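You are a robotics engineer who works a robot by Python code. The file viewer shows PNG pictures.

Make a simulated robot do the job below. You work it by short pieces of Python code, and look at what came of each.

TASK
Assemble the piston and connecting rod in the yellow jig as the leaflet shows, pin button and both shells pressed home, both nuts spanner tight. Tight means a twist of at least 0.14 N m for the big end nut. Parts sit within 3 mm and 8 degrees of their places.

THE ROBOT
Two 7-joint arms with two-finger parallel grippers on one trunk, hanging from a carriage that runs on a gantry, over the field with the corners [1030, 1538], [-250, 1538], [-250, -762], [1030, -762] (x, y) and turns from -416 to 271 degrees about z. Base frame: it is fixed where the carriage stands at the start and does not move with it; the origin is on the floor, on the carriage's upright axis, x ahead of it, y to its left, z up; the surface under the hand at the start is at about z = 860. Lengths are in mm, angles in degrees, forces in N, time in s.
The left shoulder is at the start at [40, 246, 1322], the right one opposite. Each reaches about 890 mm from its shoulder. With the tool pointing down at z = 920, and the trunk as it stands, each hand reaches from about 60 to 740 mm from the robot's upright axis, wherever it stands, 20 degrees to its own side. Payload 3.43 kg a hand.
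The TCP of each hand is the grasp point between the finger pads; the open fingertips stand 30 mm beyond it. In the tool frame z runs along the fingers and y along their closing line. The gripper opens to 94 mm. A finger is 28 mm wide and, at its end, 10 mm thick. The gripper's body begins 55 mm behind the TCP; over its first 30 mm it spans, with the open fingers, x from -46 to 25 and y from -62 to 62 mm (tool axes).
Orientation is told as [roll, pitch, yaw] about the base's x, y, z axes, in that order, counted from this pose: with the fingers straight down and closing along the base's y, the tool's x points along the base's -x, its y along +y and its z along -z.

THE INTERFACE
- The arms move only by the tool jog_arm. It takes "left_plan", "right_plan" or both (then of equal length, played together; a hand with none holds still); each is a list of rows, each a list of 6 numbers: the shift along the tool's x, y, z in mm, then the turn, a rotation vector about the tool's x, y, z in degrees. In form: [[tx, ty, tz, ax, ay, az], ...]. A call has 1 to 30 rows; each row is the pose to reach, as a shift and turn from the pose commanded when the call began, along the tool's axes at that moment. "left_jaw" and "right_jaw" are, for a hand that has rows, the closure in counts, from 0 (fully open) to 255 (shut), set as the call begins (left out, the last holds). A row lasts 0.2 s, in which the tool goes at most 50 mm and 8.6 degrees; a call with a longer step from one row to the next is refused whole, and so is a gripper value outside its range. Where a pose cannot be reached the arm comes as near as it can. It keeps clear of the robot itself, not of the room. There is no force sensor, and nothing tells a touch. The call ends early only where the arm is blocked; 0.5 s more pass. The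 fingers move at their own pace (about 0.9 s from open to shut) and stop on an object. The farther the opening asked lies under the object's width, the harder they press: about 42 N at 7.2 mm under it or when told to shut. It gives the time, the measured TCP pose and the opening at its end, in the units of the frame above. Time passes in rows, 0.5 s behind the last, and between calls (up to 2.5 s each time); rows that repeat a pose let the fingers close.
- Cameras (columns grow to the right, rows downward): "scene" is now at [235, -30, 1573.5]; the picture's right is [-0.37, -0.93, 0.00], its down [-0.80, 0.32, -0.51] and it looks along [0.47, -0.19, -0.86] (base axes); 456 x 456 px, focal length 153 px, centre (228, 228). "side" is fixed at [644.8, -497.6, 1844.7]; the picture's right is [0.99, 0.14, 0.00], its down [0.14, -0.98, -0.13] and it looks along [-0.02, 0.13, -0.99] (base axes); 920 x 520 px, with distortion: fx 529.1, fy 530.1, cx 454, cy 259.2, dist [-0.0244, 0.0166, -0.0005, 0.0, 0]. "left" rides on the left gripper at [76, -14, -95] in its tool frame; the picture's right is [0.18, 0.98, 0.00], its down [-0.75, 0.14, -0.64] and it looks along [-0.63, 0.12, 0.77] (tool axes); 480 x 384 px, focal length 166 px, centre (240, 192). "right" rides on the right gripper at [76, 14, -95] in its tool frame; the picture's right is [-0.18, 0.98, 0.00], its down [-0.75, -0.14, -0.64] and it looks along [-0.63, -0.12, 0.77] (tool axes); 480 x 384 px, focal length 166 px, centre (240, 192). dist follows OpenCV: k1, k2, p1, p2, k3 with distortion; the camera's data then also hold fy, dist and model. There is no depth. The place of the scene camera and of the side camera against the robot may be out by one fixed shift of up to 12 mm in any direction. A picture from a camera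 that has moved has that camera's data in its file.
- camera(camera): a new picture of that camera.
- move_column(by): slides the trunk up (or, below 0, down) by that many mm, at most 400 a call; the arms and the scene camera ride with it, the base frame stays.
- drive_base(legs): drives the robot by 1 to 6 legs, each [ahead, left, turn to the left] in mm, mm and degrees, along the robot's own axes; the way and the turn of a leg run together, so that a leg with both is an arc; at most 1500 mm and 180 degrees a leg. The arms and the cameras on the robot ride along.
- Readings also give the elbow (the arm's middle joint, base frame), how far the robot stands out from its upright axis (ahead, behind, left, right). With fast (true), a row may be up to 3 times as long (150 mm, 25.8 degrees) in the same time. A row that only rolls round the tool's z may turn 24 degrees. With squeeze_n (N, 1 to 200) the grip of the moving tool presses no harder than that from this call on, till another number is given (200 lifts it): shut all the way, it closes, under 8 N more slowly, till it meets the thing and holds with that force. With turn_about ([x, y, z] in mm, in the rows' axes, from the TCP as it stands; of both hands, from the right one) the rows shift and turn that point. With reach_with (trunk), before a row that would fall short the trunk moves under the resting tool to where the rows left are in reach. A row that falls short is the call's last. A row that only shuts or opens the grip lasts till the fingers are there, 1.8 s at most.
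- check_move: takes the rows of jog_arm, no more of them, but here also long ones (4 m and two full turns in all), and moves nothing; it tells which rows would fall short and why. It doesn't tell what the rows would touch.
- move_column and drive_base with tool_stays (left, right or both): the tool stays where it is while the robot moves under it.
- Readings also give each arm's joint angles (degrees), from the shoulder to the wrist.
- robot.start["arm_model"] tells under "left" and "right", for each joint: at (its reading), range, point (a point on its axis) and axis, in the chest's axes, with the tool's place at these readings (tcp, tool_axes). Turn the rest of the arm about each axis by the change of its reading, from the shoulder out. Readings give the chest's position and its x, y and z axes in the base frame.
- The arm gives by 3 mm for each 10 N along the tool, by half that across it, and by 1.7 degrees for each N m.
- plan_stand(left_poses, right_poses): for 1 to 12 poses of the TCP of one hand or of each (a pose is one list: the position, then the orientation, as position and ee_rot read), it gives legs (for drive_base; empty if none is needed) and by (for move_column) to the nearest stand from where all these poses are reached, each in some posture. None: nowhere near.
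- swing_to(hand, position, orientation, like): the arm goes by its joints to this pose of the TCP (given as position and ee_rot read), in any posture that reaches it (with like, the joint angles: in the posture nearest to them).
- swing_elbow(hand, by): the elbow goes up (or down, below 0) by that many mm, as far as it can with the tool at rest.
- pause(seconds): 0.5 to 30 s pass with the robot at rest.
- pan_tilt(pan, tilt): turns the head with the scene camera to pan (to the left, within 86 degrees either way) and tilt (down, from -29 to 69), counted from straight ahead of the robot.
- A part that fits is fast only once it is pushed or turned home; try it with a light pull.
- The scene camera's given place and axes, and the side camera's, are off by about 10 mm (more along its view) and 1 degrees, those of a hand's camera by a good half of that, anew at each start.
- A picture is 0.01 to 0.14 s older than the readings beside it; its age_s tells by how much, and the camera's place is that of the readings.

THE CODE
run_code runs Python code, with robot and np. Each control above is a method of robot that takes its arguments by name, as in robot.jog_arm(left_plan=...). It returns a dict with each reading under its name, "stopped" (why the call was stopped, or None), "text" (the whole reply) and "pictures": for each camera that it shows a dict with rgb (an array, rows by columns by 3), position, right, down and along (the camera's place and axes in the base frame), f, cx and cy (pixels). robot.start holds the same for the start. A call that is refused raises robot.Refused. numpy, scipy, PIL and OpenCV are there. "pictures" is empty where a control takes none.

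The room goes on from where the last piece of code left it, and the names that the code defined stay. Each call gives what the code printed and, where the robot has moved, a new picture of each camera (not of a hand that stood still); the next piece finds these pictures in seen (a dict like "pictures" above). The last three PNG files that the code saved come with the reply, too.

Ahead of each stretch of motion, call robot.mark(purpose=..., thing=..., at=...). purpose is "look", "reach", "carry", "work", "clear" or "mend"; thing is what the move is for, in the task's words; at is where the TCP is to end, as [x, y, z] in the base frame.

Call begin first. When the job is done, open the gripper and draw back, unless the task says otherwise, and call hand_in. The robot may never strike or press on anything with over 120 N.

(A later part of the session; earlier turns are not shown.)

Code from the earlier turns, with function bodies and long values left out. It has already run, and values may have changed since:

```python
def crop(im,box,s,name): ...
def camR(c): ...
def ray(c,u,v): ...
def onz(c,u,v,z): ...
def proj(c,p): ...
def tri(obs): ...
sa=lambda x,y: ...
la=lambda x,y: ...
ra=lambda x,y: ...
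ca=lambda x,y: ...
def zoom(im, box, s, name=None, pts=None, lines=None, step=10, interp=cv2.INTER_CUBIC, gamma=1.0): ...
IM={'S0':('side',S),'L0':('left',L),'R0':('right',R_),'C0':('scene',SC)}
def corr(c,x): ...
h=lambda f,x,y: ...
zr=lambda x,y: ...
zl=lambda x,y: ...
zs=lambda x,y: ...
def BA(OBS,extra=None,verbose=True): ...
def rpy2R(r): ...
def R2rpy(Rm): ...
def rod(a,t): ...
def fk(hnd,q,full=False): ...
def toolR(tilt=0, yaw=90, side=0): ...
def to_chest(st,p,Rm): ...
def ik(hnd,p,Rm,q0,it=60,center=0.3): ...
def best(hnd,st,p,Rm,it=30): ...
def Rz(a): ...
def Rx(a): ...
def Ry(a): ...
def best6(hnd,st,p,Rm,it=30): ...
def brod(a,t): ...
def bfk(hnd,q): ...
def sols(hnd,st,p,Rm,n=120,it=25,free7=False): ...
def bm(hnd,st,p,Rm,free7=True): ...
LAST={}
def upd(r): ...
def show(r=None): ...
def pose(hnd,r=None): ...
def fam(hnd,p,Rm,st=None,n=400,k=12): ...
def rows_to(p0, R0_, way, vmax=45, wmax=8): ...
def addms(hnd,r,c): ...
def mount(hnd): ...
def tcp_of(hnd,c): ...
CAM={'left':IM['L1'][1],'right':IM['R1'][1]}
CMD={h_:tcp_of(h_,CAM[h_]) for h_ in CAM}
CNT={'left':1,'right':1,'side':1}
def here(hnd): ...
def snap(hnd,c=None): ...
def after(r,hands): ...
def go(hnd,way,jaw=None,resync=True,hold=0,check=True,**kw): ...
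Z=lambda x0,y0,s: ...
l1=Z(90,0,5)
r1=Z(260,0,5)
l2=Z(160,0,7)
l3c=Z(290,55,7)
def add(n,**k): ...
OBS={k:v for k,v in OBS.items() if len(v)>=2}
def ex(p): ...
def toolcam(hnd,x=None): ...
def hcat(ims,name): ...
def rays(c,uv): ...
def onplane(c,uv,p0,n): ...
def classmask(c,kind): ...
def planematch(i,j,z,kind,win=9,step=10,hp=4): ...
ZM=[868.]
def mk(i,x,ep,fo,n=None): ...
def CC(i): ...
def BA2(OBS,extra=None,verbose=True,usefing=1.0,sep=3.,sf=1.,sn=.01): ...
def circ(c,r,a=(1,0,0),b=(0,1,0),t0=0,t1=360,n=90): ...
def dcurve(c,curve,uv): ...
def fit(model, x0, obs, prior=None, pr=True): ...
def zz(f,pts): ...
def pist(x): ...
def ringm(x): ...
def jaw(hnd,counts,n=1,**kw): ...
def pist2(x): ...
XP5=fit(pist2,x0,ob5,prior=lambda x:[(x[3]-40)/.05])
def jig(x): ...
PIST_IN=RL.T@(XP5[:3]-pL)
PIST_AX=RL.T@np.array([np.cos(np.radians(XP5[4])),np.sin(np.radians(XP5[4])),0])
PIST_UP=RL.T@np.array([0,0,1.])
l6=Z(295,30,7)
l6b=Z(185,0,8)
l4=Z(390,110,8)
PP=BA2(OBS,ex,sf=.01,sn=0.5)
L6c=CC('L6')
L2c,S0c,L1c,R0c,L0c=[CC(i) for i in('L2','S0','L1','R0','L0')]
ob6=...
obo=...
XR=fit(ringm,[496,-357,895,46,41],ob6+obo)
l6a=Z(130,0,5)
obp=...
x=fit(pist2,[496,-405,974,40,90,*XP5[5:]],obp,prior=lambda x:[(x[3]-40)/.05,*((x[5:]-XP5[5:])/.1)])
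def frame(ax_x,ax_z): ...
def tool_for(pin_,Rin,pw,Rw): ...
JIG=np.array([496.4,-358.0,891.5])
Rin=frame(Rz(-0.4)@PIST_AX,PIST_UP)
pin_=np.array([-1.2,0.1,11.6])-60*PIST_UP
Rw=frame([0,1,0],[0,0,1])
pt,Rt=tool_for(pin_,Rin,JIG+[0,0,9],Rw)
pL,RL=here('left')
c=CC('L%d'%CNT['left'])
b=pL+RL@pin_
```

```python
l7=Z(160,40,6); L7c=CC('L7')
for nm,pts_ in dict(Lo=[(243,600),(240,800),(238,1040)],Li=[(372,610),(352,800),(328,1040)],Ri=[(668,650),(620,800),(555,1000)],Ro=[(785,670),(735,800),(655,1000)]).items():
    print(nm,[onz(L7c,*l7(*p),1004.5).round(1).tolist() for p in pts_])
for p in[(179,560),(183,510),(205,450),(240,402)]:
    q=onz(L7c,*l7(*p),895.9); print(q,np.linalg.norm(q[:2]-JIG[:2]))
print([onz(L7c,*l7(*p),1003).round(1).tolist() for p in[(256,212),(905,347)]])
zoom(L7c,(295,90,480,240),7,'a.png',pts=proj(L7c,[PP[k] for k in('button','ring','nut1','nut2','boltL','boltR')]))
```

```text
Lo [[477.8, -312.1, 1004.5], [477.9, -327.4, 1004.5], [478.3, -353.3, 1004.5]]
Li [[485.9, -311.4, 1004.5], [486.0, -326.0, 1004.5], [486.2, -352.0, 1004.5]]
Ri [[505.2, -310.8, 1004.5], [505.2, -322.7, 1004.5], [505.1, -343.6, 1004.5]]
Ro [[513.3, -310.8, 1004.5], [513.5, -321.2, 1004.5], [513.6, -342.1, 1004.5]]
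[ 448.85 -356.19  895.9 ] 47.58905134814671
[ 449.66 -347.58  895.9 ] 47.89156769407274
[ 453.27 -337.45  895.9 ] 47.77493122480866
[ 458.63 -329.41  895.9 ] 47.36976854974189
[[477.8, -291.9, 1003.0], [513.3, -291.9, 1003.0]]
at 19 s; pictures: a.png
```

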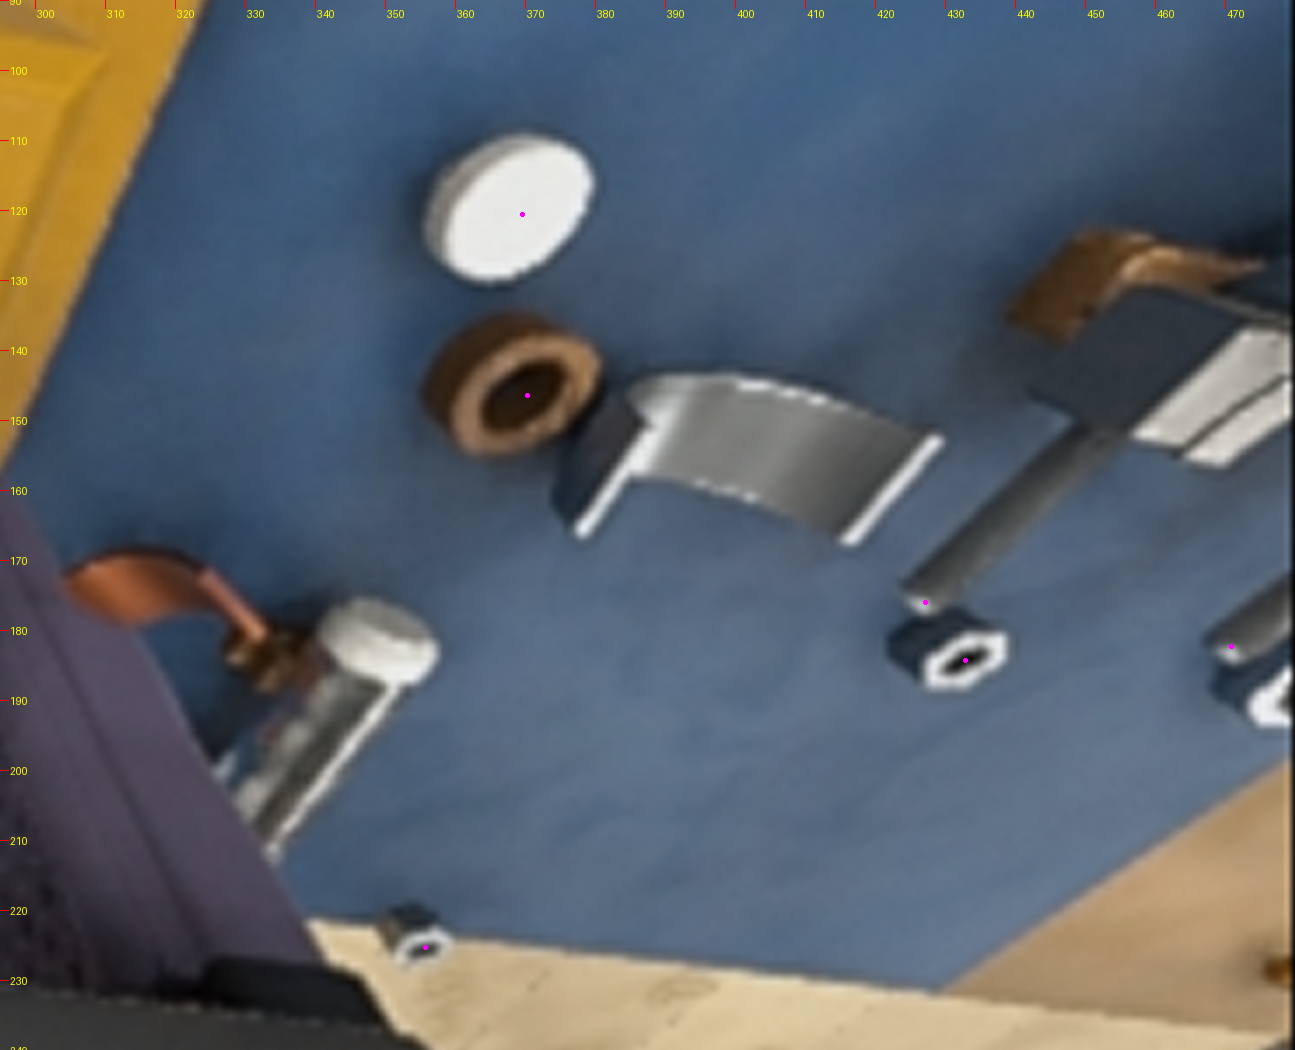

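```python
def rel(hnd,steps,jaw=None,hold=0,**kw):
    # steps: list of (world shift from the commanded pose, speed per row[, world rotation])
    p,Rm=CMD[hnd]; way=[(p+np.array(s[0],float),(s[2] if len(s)>2 else np.eye(3))@Rm,s[1]) for s in steps]
    return go(hnd,way,jaw=jaw,resync=False,hold=hold,**kw)
r=rel('left',[([-1.8,-0.4,-1.5],3),([-1.8,-0.4,-10.5],3)])
pL,RL=here('left'); print('bottom',pL+RL@pin_)
c=CC('L%d'%CNT['left']); b=pL+RL@pin_
zoom(c,(160,40,320,220),6,'a.png')
```

```text
L8 t 20.4 stop None tcp [ 495.95 -357.53  960.65] rpy [ -0.2    0.19 -90.66] err [ 1.4  -0.21 -0.97] [-0.38  0.06  0.15] gap 79.4 q [74.8, 11.0, -112.2, 91.2, -65.3, -15.7, -10.5]
bottom [ 495.93 -359.09  889.04]
at 20 s; pictures: scene, left, side, a.png
```

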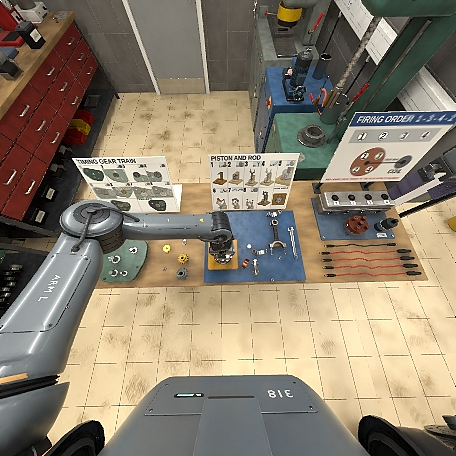

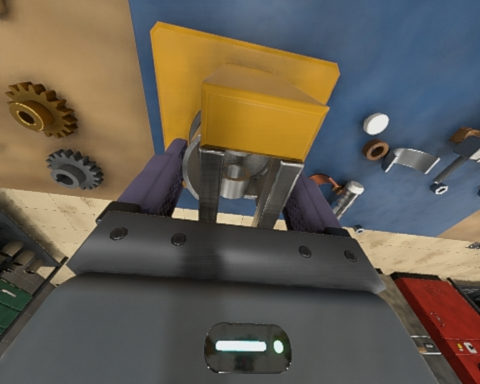

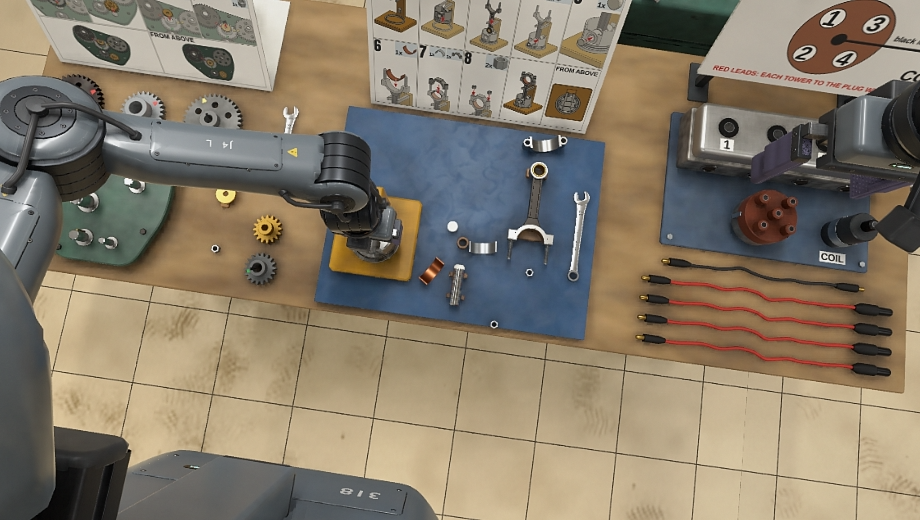

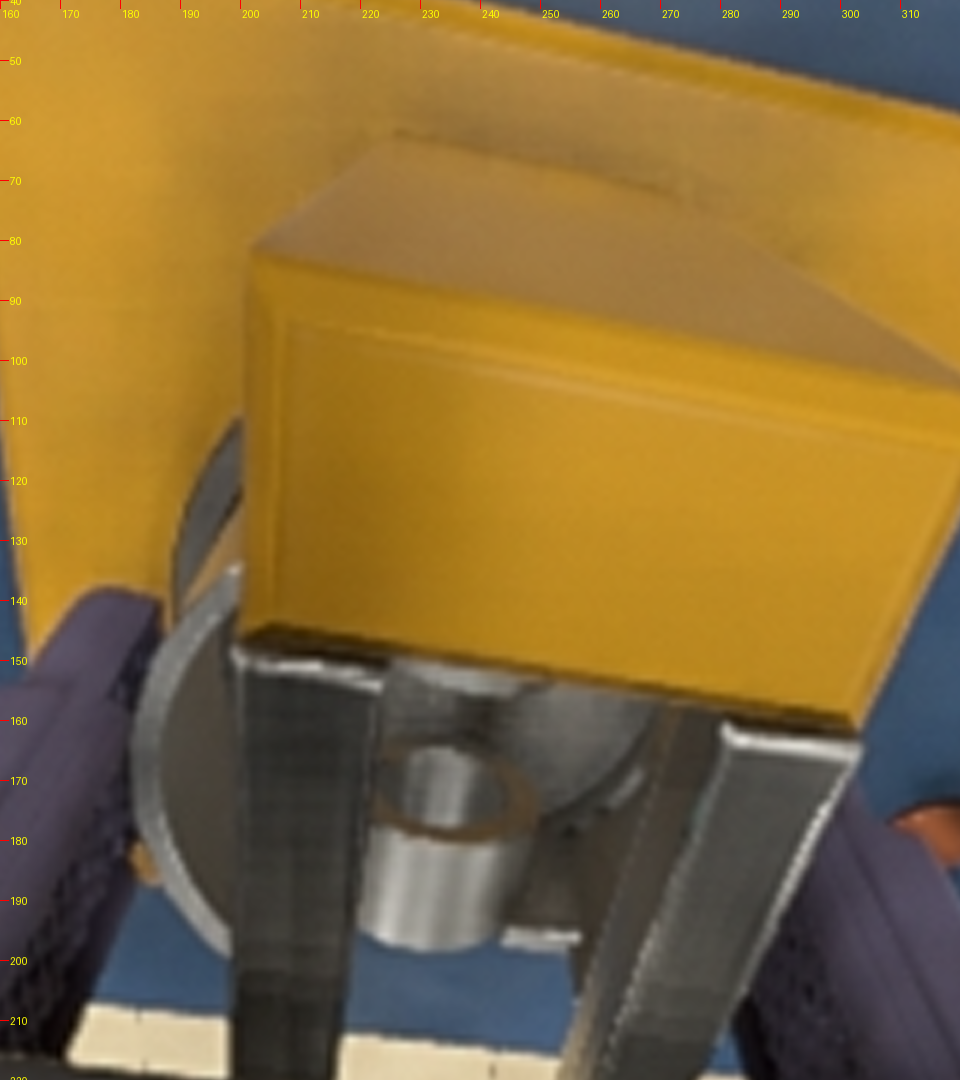

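```python
r=rel('left',[([0,0,-3],1.5)])
pL,RL=here('left'); print('bottom',pL+RL@pin_,LAST['left_position'])
c=CC('L%d'%CNT['left'])
zoom(c,(160,40,320,220),6,'a.png')
```

```text
L9 t 20.9 stop None tcp [ 495.81 -357.6   960.3 ] rpy [ -0.16   0.27 -90.69] err [ 1.26 -0.28  1.69] [-0.3   0.02  0.12] gap 79.4 q [74.7, 11.0, -112.2, 91.1, -65.2, -15.8, -10.6]
bottom [ 495.84 -359.06  888.69] [494.8, -356.4, 959.7]
at 21 s; pictures: scene, side, a.png
```

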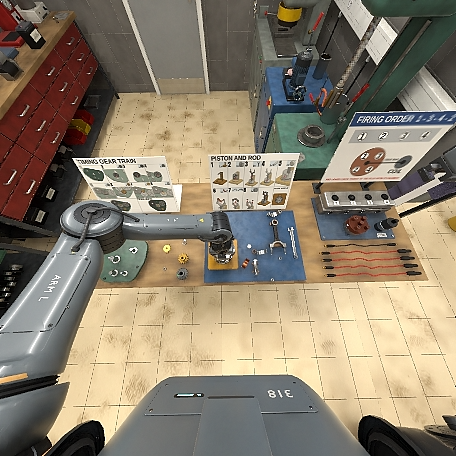

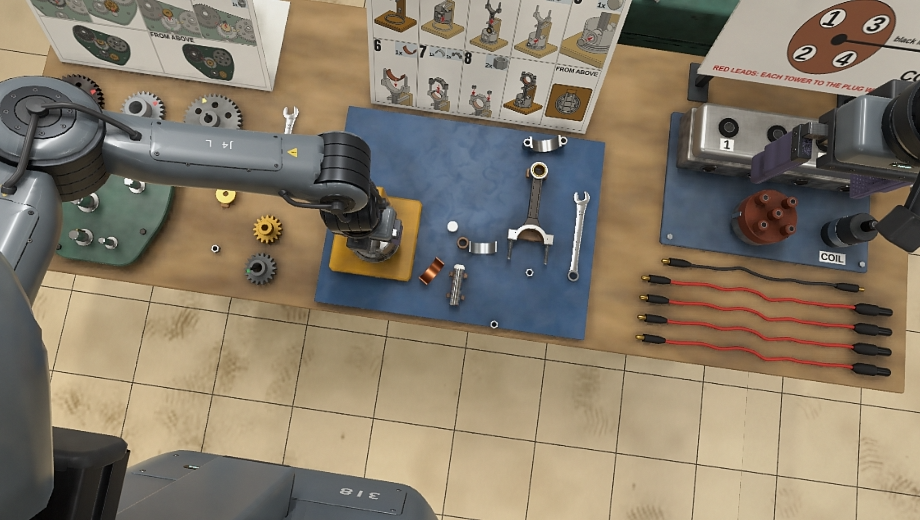

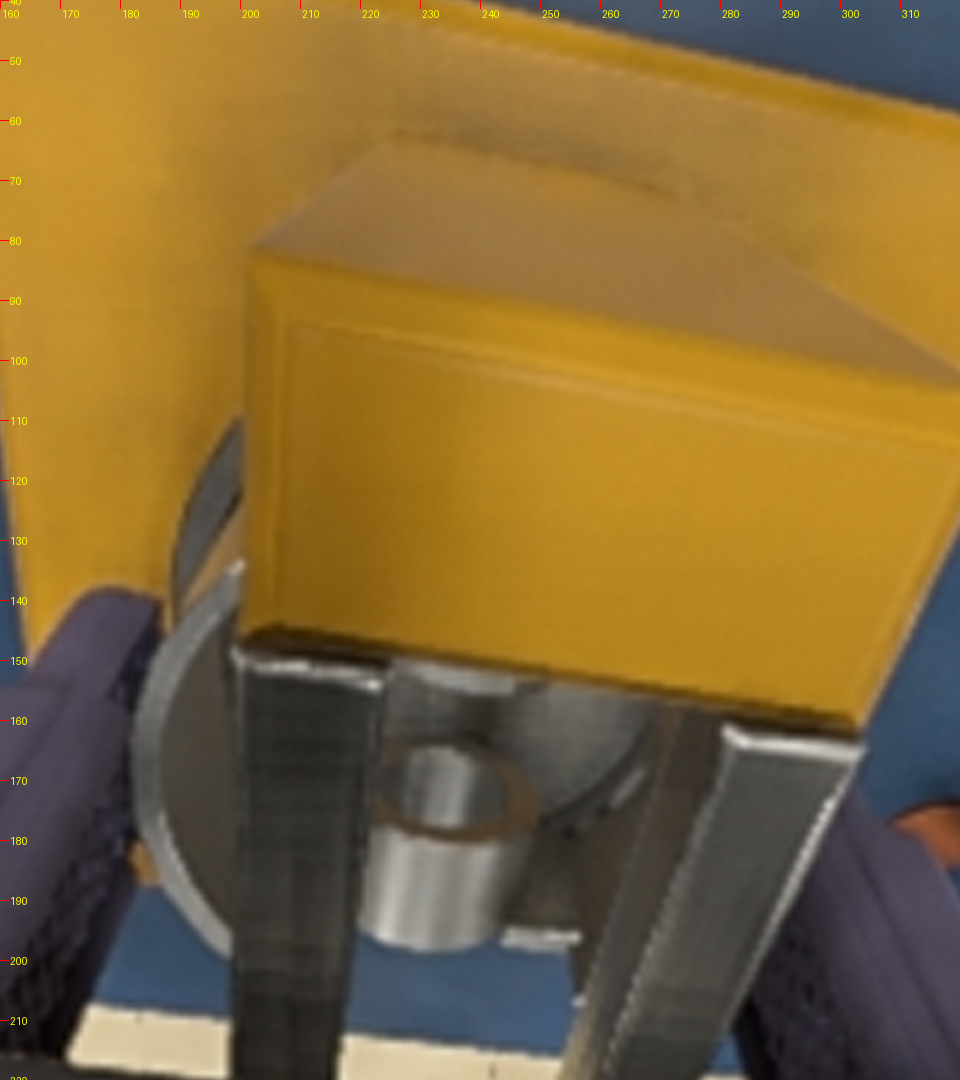

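```python
robot.mark(purpose='clear',thing='piston',at=[355,-440,985])
r=rel('left',[([0,0,2.5],3)],jaw=0,hold=1)
r=go('left',[([496,-385,985],toolR(0,270),30),([485,-425,995],toolR(0,270),45),([355,-440,985],toolR(0,270),45)])
zoom(CAM['left'],(330,0,480,180),7,'a.png')
for nm,a in dict(pick=([775,-330,905],toolR(-45,270)),place=([496,-372,1065],toolR(45,90)),front=([496,-440,1110],toolR(45,90))).items():
    print(nm); fam('right',*a)
```

```text
L10 t 21.8 stop None tcp [ 495.24 -355.15  962.24] rpy [ -0.23   0.49 -90.75] err [0.69 2.16 1.13] [-0.08  0.08  0.07] gap 93.7 q [74.8, 11.0, -112.2, 91.2, -65.2, -16.0, -10.6]
L11 t 23.5 stop None tcp [ 354.68 -440.24  985.63] rpy [  0.04  -0.   -90.5 ] err [-0.32 -0.24  0.63] [-0.   -0.04 -0.5 ] gap 93.7 q [77.0, 36.9, -117.7, 120.2, -63.3, -26.3, -10.4]
pick
[  69   41 -147  104   30  -55  -75] 0 elbow [ 977 -469 1330]
[  66   44 -142  104   31  -54  -80] 4 elbow [ 988 -484 1322]
[  59   48 -133  104   31  -52  -87] 14 elbow [1003 -510 1306]
[  42   53 -110  104   30  -49 -101] 37 elbow [1020 -566 1275]
[  27   54  -91  104   28  -46 -111] 40 elbow [1022 -608 1250]
[  11   52  -70  104   25  -43 -121] 39 elbow [1014 -654 1224]
[  -6   44  -46  104   20  -40 -135] 37 elbow [ 983 -715 1190]
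[ -17   32  -27  105   13  -38 -149] 23 elbow [ 930 -767 1159]
[ -23   12   -8  105    4  -36 -168] 3 elbow [ 831 -810 1133]
[-23  -9   9 105  -7 -36 172] 0 elbow [ 715 -810 1130]
[-20 -23  22 105 -14 -38 158] 0 elbow [ 642 -784 1142]
[ 166  144  147  105   16  -38 -144] 0 elbow [ 950 -752 1168]
place
[  70    2 -135  111   84 -106   53] 0 elbow [ 755 -396 1311]
[  94  -21 -131  111  -84  -44 -127] 0 elbow [ 625 -396 1450]
[  59   14 -118  115   46  -98   71] 16 elbow [ 823 -425 1267]
[  53   19 -106  117   17  -97   88] 18 elbow [ 849 -450 1242]
[ 44  20 -92 117 -16 -97 107] 18 elbow [ 855 -480 1212]
[ 33  16 -75 115 -52 -99 127] 15 elbow [ 833 -518 1175]
[  22    9  -61  111  -83 -106  142] 0 elbow [ 789 -563 1142]
[  22    8  -60  111  -84 -106  142] 0 elbow [ 787 -566 1141]
[  22    8  -60  111  -84 -106  142] 0 elbow [ 787 -566 1141]
[-16 -16 -52 112  73 -37 -42] 7 elbow [ 649 -777 1138]
[-22 -21 -47 113  66 -33 -45] 2 elbow [ 622 -802 1156]
[-25 -23 -46 114  63 -31 -47] 0 elbow [ 611 -812 1165]
front
[  74    2 -132  126   55 -114   82] 1 elbow [ 758 -386 1336]
[  65   10 -122  127   35 -111   89] 3 elbow [ 800 -405 1295]
[  61   13 -116  128   24 -111   92] 4 elbow [ 817 -420 1273]
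[  49   18 -102  128    0 -110  101] 5 elbow [ 840 -462 1226]
[  37   18  -89  128  -22 -110  109] 4 elbow [ 843 -506 1186]
[  29   17  -80  127  -36 -111  114] 3 elbow [ 835 -539 1162]
[  21   14  -71  126  -51 -113  119] 1 elbow [ 819 -576 1140]
[-24 -16 -63 124  84 -29 -53] 0 elbow [ 646 -821 1152]
[-24 -16 -63 124  84 -29 -53] 0 elbow [ 646 -821 1152]
[-26 -17 -62 124  81 -28 -54] 3 elbow [ 639 -833 1160]
[-31 -19 -59 125  76 -26 -55] 3 elbow [ 625 -851 1175]
[-37 -23 -57 125  68 -23 -56] 0 elbow [ 607 -873 1199]
at 23 s; pictures: scene, left, side, a.png
```

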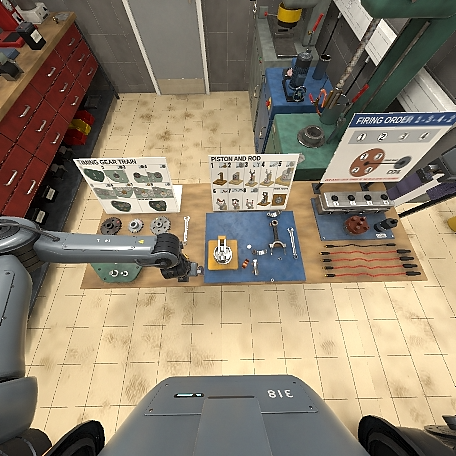

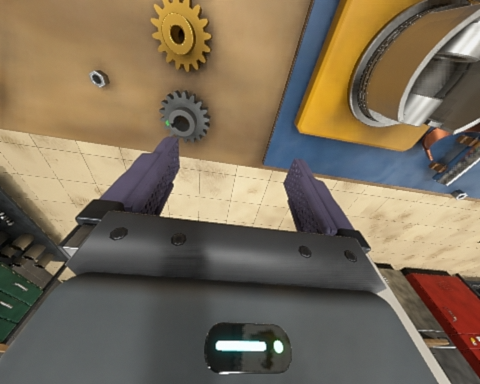

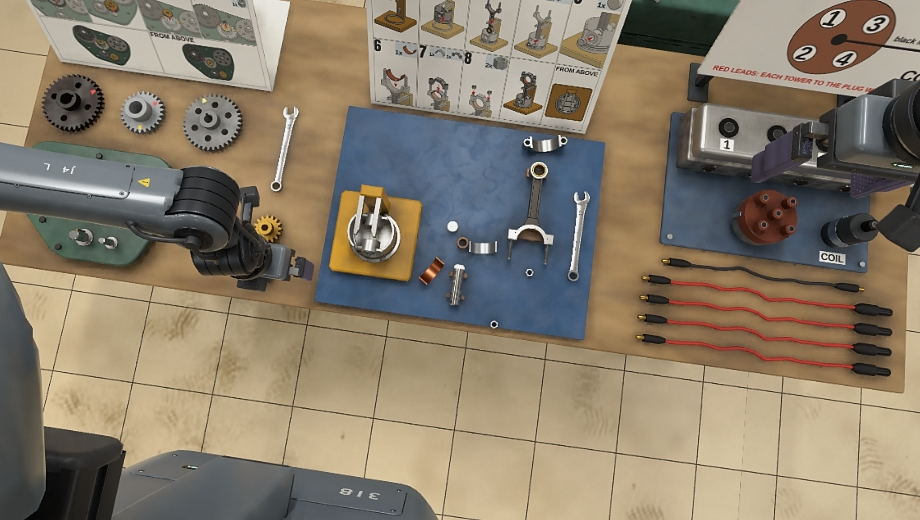

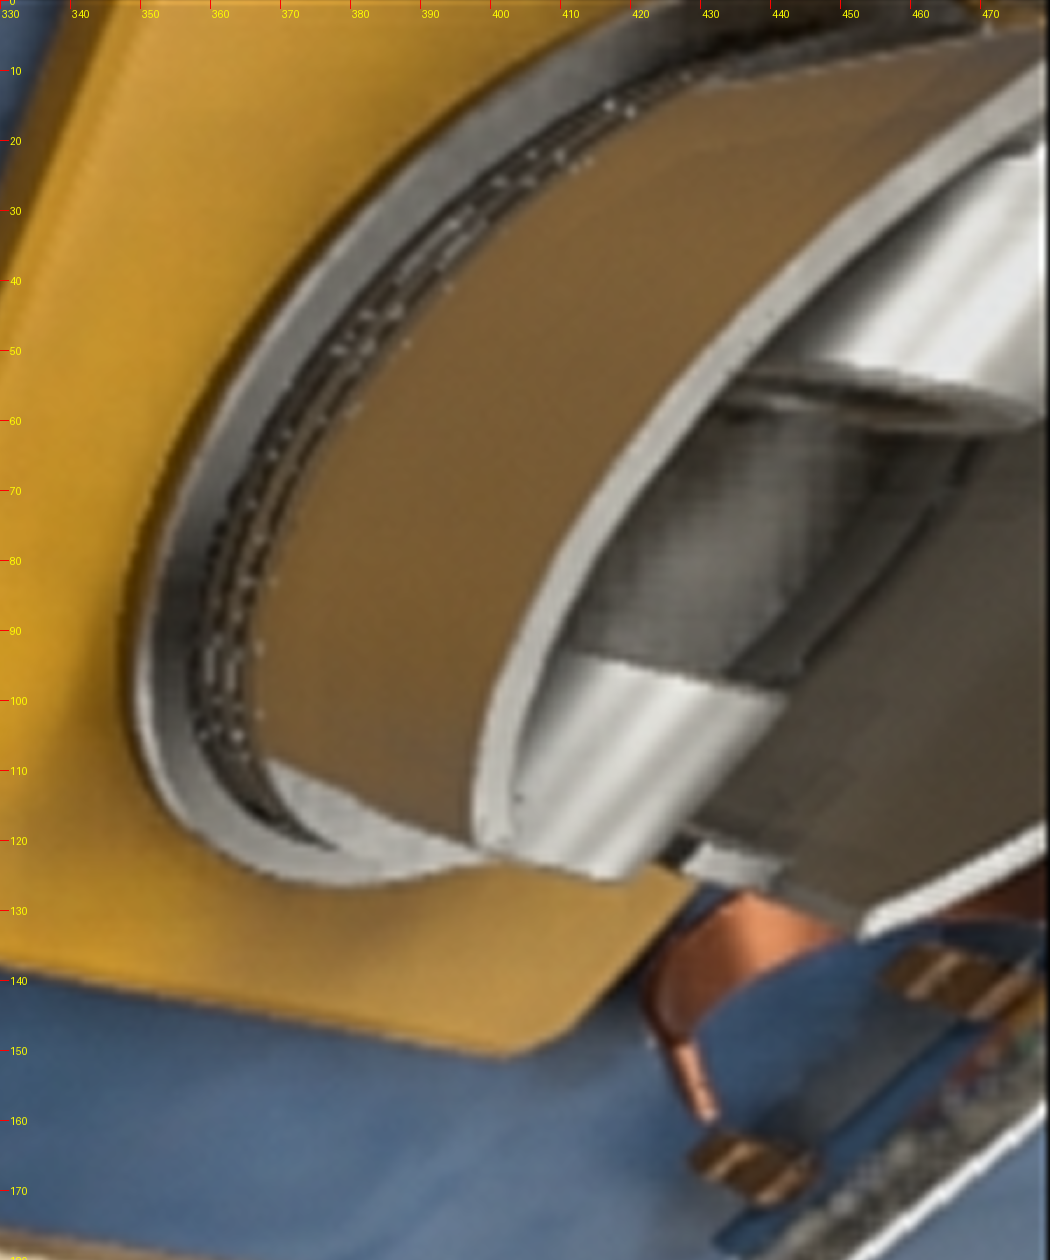

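```python
for nm,a in dict(pick=([775,-330,903],toolR(-55,270)),pre=([775,-400,990],toolR(-55,270)),place=([496,-370,1062],toolR(35,90)),front=([496,-430,1105],toolR(35,90))).items():
    print(nm); fam('right',*a,k=8)
p0,Rr=here('right')
rows=rows_to(p0,Rr,[([900,-350,1170],toolR(0,180,-25)),([775,-390,1000],toolR(-55,270))])
print(len(rows),robot.check_move(right_plan=rows)['text'])
```

```text
pick
[  59   38 -147   97   58  -55  -95] 0 elbow [ 963 -484 1286]
[  54   42 -139   97   57  -52 -100] 7 elbow [ 978 -506 1276]
[  29   50 -102   98   49  -41 -118] 34 elbow [1006 -598 1236]
[   3   47  -67  100   39  -32 -133] 39 elbow [ 994 -681 1200]
[ -14   37  -40  101   28  -26 -147] 25 elbow [ 950 -752 1169]
[ -22   24  -22  101   17  -23 -159] 12 elbow [ 889 -799 1147]
[-24 -14  15 101 -14 -22 168] 4 elbow [ 688 -813 1136]
[ 163  147  146  101   25  -25 -151] 0 elbow [ 934 -768 1161]
pre
[  53   49 -142  119   84  -51 -132] 0 elbow [1010 -535 1289]
[  40   56 -124  120   75  -47 -135] 8 elbow [1032 -585 1277]
[   7   59  -83  122   60  -39 -143] 22 elbow [1040 -681 1252]
[ -26   47  -40  123   40  -33 -154] 18 elbow [ 998 -795 1218]
[ -37   32  -21  124   25  -30 -162] 9 elbow [ 933 -860 1197]
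[-40 -14  12 124 -15 -28 174] -2 elbow [ 687 -896 1178]
[-38 -23  19 124 -23 -29 169] 0 elbow [ 640 -876 1183]
[ 74 -23 147 120  79 -97 -40] 0 elbow [ 651 -405 1339]
place
[ 107  -23 -135  113  -60  -30 -136] 0 elbow [ 614 -408 1518]
[  57    9 -117  110   84 -106   33] 0 elbow [ 793 -430 1254]
[ 42  18 -96 115  41 -98  55] 17 elbow [ 843 -487 1202]
[ 29  19 -74 116 -10 -96  85] 18 elbow [ 848 -542 1164]
[ 22  15 -63 115 -36 -97 100] 17 elbow [ 828 -566 1147]
[-13 -23 -48 110  84 -44 -56] 0 elbow [ 612 -750 1149]
[  13    3  -46  111  -78 -104  122] 5 elbow [ 762 -609 1124]
[  11    1  -44  110  -84 -106  124] 0 elbow [ 748 -618 1122]
front
[  69    6 -126  124   72 -115   59] 0 elbow [ 775 -396 1311]
[ 101  -19 -121  122  -84  -31 -124] 0 elbow [ 630 -397 1492]
[  61   11 -117  125   57 -112   63] 3 elbow [ 806 -417 1276]
[  46   18  -99  127   25 -108   74] 6 elbow [ 844 -473 1215]
[  31   19  -82  127   -3 -108   85] 7 elbow [ 847 -531 1170]
[  23   17  -72  127  -20 -108   92] 6 elbow [ 835 -567 1147]
[  10    9  -56  125  -50 -111  103] 4 elbow [ 790 -632 1119]
[   1    0  -46  124  -71 -115  109] 0 elbow [ 742 -677 1112]
24 right hand would fall short: row 20, 21, 22, 23, 24 (row 20: joint 1, 2 at its end (1 is at the shoulder); short by 20.0 mm and 8.0 degrees; another posture of the arm reaches the last pose; with reach_with the robot looks for a place from which the rows are in reach)
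at 23 s; pictures: scene, side
```

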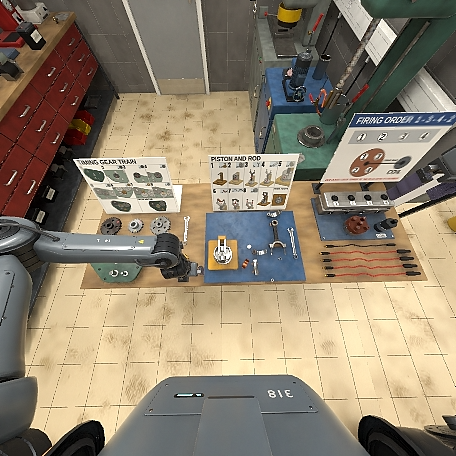

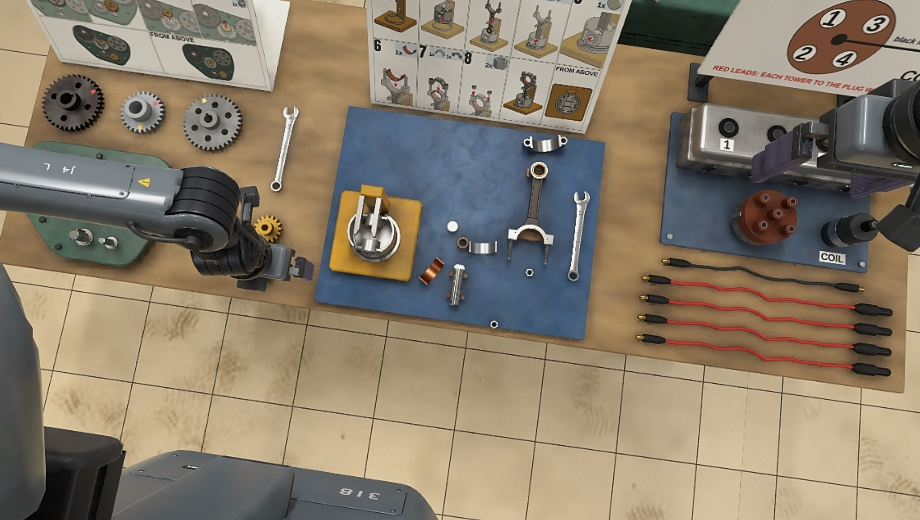

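```python
def swing(hnd,p,Rm,like):
    r=robot.swing_to(hand=hnd,position=[float(a) for a in p],orientation=[float(a) for a in R2rpy(Rm)],like=[float(a) for a in like]); CMD[hnd]=(np.array(p,float),Rm)
    return after(r,[hnd])
pre=([778,-385,1010],toolR(-50,270))
fam('right',*pre,k=8)
robot.mark(purpose='reach',thing='connecting rod',at=[775,-330,903])
r=swing('right',*pre,like=[15,58,-95,118,55,-42,-135])
zoom(CAM['right'],(100,0,380,240),5,'a.png')
```

```text
[  65   53 -147  125   69  -57 -120] 0 elbow [1027 -522 1335]
[  59   57 -139  125   66  -55 -123] 8 elbow [1038 -546 1326]
[  17   64  -88  126   51  -49 -135] 17 elbow [1056 -655 1282]
[  -9   59  -57  127   42  -46 -142] 17 elbow [1041 -721 1253]
[ -31   40  -24  128   25  -42 -155] 16 elbow [ 969 -823 1205]
[-38  -7   7 128  -9 -40 179] -6 elbow [ 727 -887 1164]
[-34 -23  18 128 -21 -41 170] 0 elbow [ 640 -859 1173]
[ 154  133  147  127   31  -43 -151] 0 elbow [1001 -791 1220]
R2 t 29.0 stop None tcp [ 777.91 -384.51 1009.69] rpy [  0.04  50.33 -90.14] err [-0.09  0.49 -0.31] [ 0.33 -0.03 -0.17] gap 94.5 q [17.2, 63.6, -88.2, 126.4, 52.4, -48.9, -135.7]
at 29 s; pictures: scene, right, side, a.png
```

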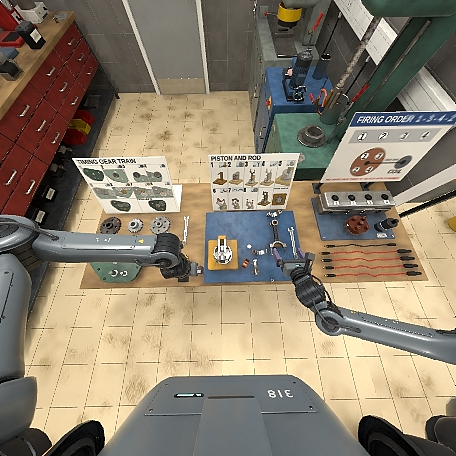

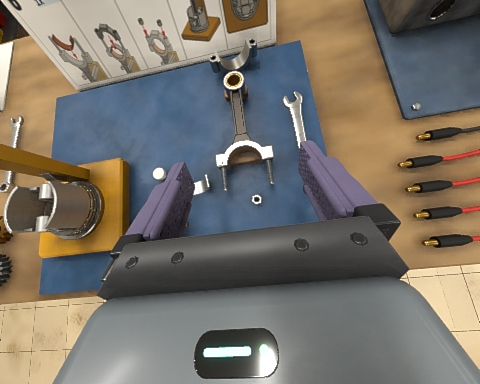

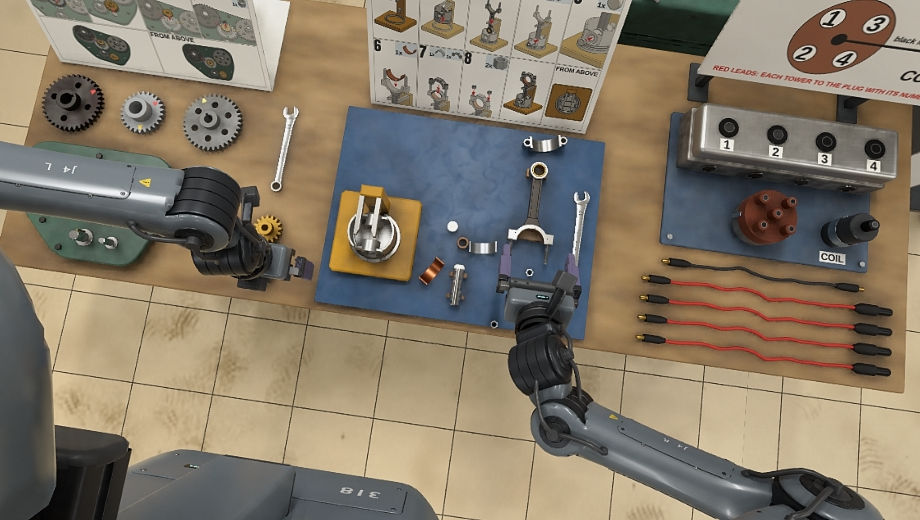

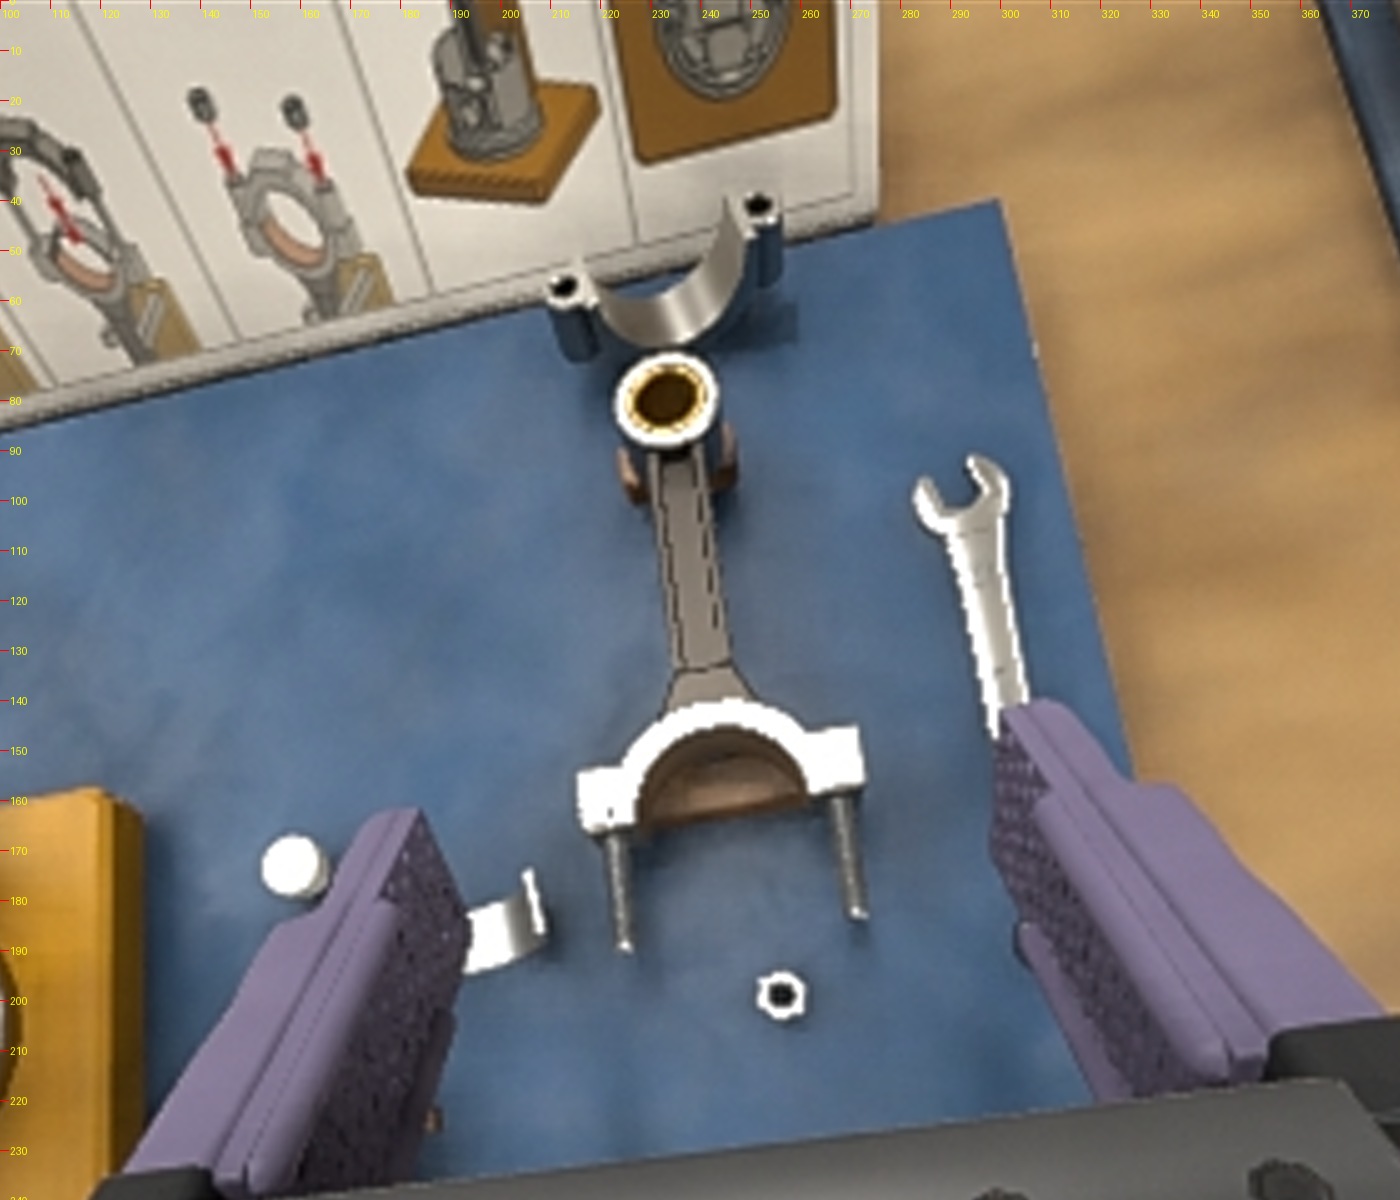

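```python
zoom(IM['R2'][1],(0,85,140,305),6,'a.png')
zoom(IM['R2'][1],(200,30,300,210),8,'b.png',gamma=1.5)
zoom(IM['L7'][1],(420,110,480,200),10,'c.png',gamma=.7)
```

```text
at 29 s; pictures: a.png, b.png, c.png
```

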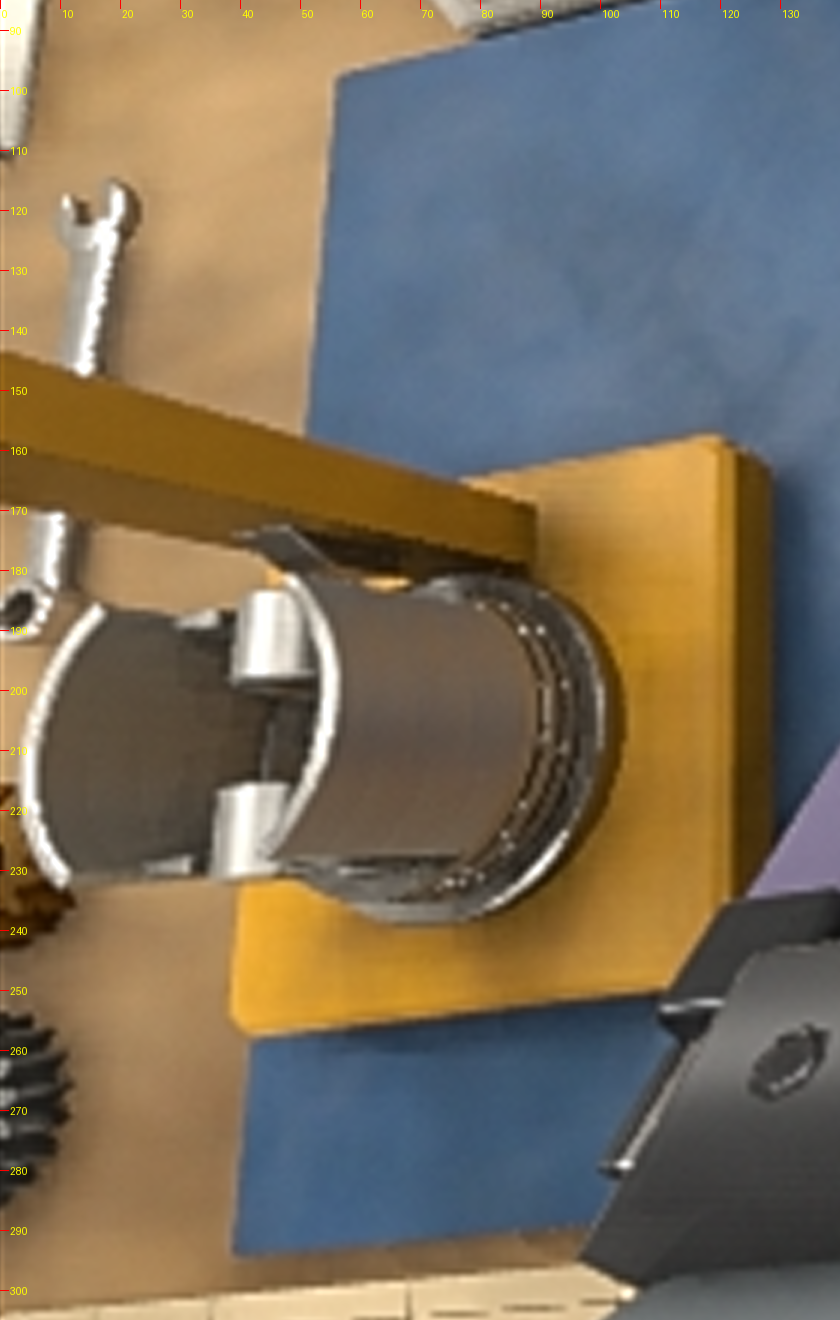

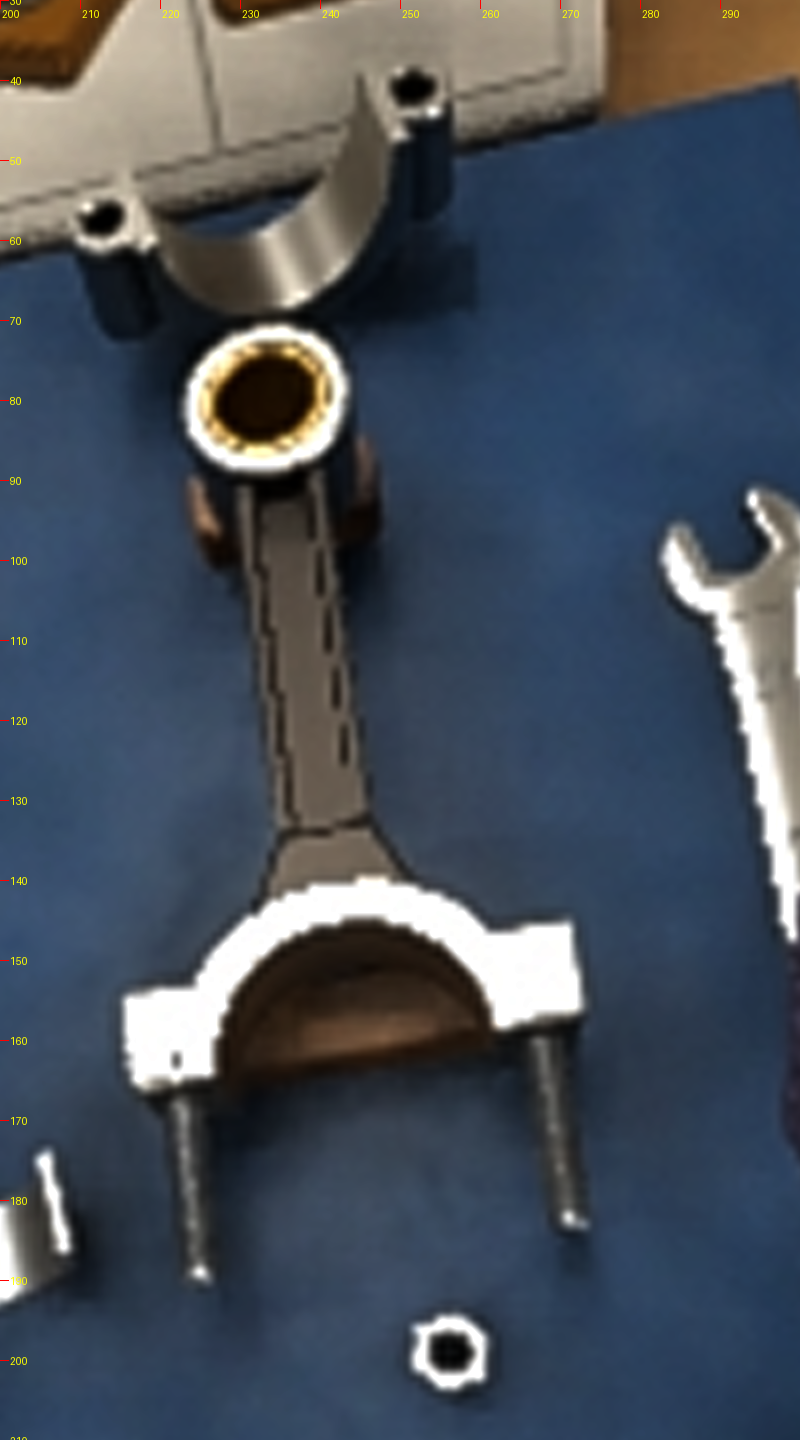

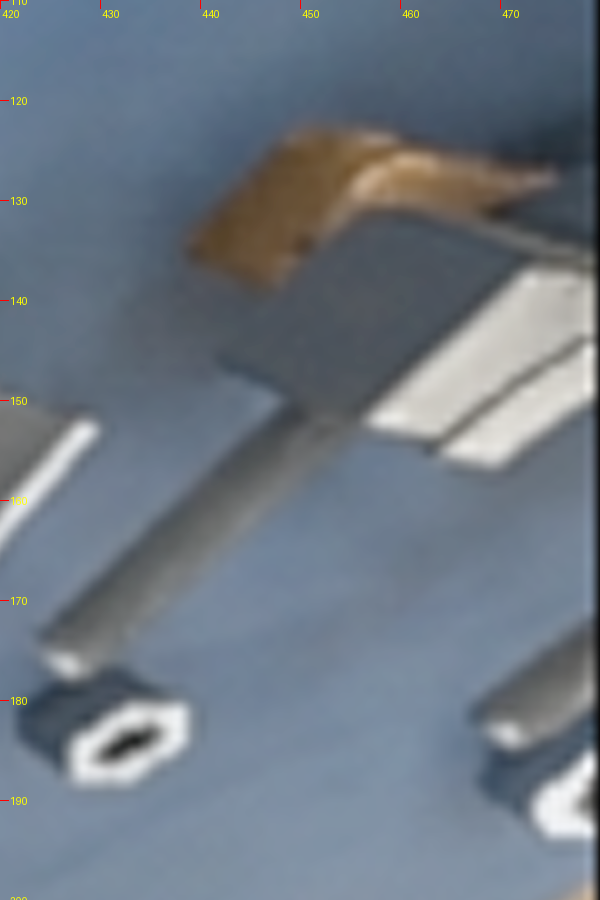

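```python
r2=Z(100,0,5); r2a=Z(0,85,6); r2b=Z(200,30,8); l7c=Z(420,110,10); l7d=Z(295,90,7)
add('matBL',R2=r2a(336,76)); add('matFL',R2=r2a(233,1254)); add('matBR',R2=r2(1000,199)); add('small',R2=r2b(266,400)); add('capL',R2=r2b(104,216)); add('capR',R2=r2b(413,88))
add('button',R2=r2(295,866),L7=l7d(518,210)); add('nut2',R2=r2b(451,1351),L7=l7c(129,743)); add('boltL',R2=r2b(201,1276),L7=l7c(63,664)); add('boltR',R2=r2b(574,1223),L7=l7c(503,735))
add('ring',L7=l7d(526,396)); add('nut1',L7=l7d(423,949)); add('matFR',L7=l7d(938,993))
add('beL0',R2=r2b(131,1089),L7=l7c(364,421),S0=h(sa,793,594),L1=l1(408,263),R1=r1(393,250))
add('beL1',R2=r2b(125,996),L7=l7c(531,268),S0=h(sa,796,557),L1=l1(411,311))
add('beR0',R2=r2b(582,1016),S0=h(sa,971,618),L1=l1(215,223),R1=r1(228,289))
add('beR1',R2=r2b(570,923),S0=h(sa,974,580),L1=l1(224,272),R1=r1(228,331))
PP=BA2(OBS,ex,sf=.01,sn=0.5)
R2c=CC('R2');L7c=CC('L7')
xl=PP['beL0'][0]
for nm,p in dict(botfront=(218,360),botback=(378,207),rest_bf=(186,250),rest_bb=(297,130),rest_top=(385,160)).items():
    print(nm,[onplane(L7c,[l7c(*p)],[x_,0,0],[1,0,0])[0][0].round(1).tolist() for x_ in(xl,xl-3)],onz(L7c,*l7c(*p),ZM[0]))
```

```text
L0 rms 0.49 [-0.08  0.09] [('postBL', [-1.5, -0.0]), ('ring', [0.6, 1.0])]
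L1 rms 0.26 [-0.02 -0.02] [('postBR', [-1.0, -0.4])]
L2 rms 0.38 [-0.27  0.17] []
L3 rms 0.22 [0.03 0.2 ] []
L4 rms 0.11 [-0.02 -0.11] []
L6 rms 0.09 [ 0.   -0.04] []
L7 rms 0.26 [ 0.04 -0.02] []
R0 rms 0.37 [-0.01  0.08] [('postFR', [-1.3, -0.1])]
R1 rms 0.28 [-0.01  0.01] [('matBL', [-1.0, -0.0])]
R2 rms 0.23 [0.02 0.04] []
S0 rms 0.22 [-0.01  0.08] []
L1 S0 mat [-0.1   0.02] [0.41 0.4 ];L1 L2 mat [ 0.05 -0.13] [0.16 0.53];L2 S0 mat [ 0.02 -0.06] [0.17 0.15];L3 R0 floor [-0.06 -0.14] [0.07 0.16];L3 R0 mat [-0.38 -0.34] [0.15 0.06];R0 S0 floor [ 0.12 -0.01] [0.51 0.94];R0 L2 floor [0.01 0.  ] [0.23 0.24];R1 S0 mat [ 0.11 -0.56] [0.54 0.59];left fingers [ 0.16  0.17 -0.27  0.43  0.1  -0.1  -0.81  0.03]
right fingers [-0.02 -0.09  0.3  -0.21 -0.23  0.18 -0.49 -0.34]
cost 116.00506131635925 {'side': array([-0.01,  3.66,  3.35, -0.18,  0.99, -0.29]), 'left': array([ 2.72,  2.41,  4.1 , -0.57,  0.39,  0.2 ]), 'right': array([-3.68,  0.23,  3.9 , -0.2 ,  0.68,  0.06]), 'scene': array([-0.,  0.,  0.,  0., -0.,  0.])} [869.22  13.26  29.82   0.75   1.01  -0.01   0.    -0.    -0.  ]
sd [1.53 1.36 1.32 0.1  0.11 0.12 0.28 0.36 0.54 0.07 0.08 0.08 0.31 0.41 0.59 0.1  0.08 0.09 0.79 0.17 0.37 0.82 0.72 0.09 0.01 0.01 0.01]
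{'L0': array([ 0.03, -0.02, -0.47, -0.03, -0.02,  0.02]), 'L1': array([ 0.41,  0.05, -0.01, -0.03,  0.  ,  0.04]), 'L2': array([-0.51, -0.15, -0.01,  0.04, -0.02,  0.09]), 'L3': array([ 0.1 ,  0.38,  0.47, -0.01,  0.02,  0.01]), 'L4': array([-0.08, -0.71, -0.04,  0.03, -0.  , -0.03]), 'L6': array([ 0.3 , -0.82, -0.05,  0.03,  0.03, -0.11]), 'L7': array([ 0.39, -0.03, -0.05,  0.01,  0.03, -0.01]), 'R0': array([ 0.09,  0.49, -0.04, -0.05,  0.03,  0.04]), 'R1': array([ 0.46, -0.22, -0.22,  0.15,  0.03,  0.01]), 'R2': array([ 0.1 ,  1.17, -0.17, -0.11, -0.01, -0.05]), 'S0': array([-0.  ,  0.02,  0.01, -0.  ,  0.01, -0.  ])}
{'matBL': [401.6, -108.4, 869.2], 'matFL': [401.5, -485.2, 869.3], 'matFR': [899.5, -484.9, 869.2], 'postBL': [478.0, -291.0, 1003.0], 'postBR': [513.6, -290.5, 1003.0], 'postFL': [478.3, -307.8, 1003.0], 'postFR': [514.0, -308.9, 1003.2], 'prongL': [479.0, -373.8, 1004.6], 'prongR': [513.8, -373.5, 1004.7], 'button': [632.8, -314.9, 883.2], 'ring': [655.5, -341.6, 880.7], 'nut1': [732.1, -480.6, 878.9], 'nut2': [784.0, -378.3, 878.9], 'small': [775.0, -191.7, 903.0], 'spring': [864.7, -372.6, 878.0], 'leafTL': [440.8, 55.7, 1125.2], 'matBR': [899.4, -107.6, 869.2], 'capL': [747.3, -143.0, 904.5], 'capR': [812.7, -129.5, 904.1], 'boltL': [741.4, -361.0, 893.5], 'boltR': [808.7, -360.7, 892.8], 'beL0': [734.7, -325.3, 900.5], 'beL1': [734.3, -307.9, 900.6], 'beR0': [815.9, -325.1, 900.2], 'beR1': [815.7, -308.0, 901.1]}
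botfront [[734.7, -326.0, 883.7], [731.7, -325.5, 885.9]] [ 754.37 -329.35  869.22]
botback [[734.7, -307.8, 884.0], [731.7, -307.5, 886.2]] [ 754.87 -309.75  869.22]
rest_bf [[734.7, -317.7, 871.2], [731.7, -317.3, 873.6]] [ 737.2  -318.07  869.22]
rest_bb [[734.7, -303.8, 870.8], [731.7, -303.6, 873.2]] [ 736.7  -303.95  869.22]
rest_top [[734.7, -303.8, 880.8], [731.7, -303.6, 883.0]] [ 750.15 -305.04  869.22]
at 29 s; pictures: none, as the robot has not moved
```

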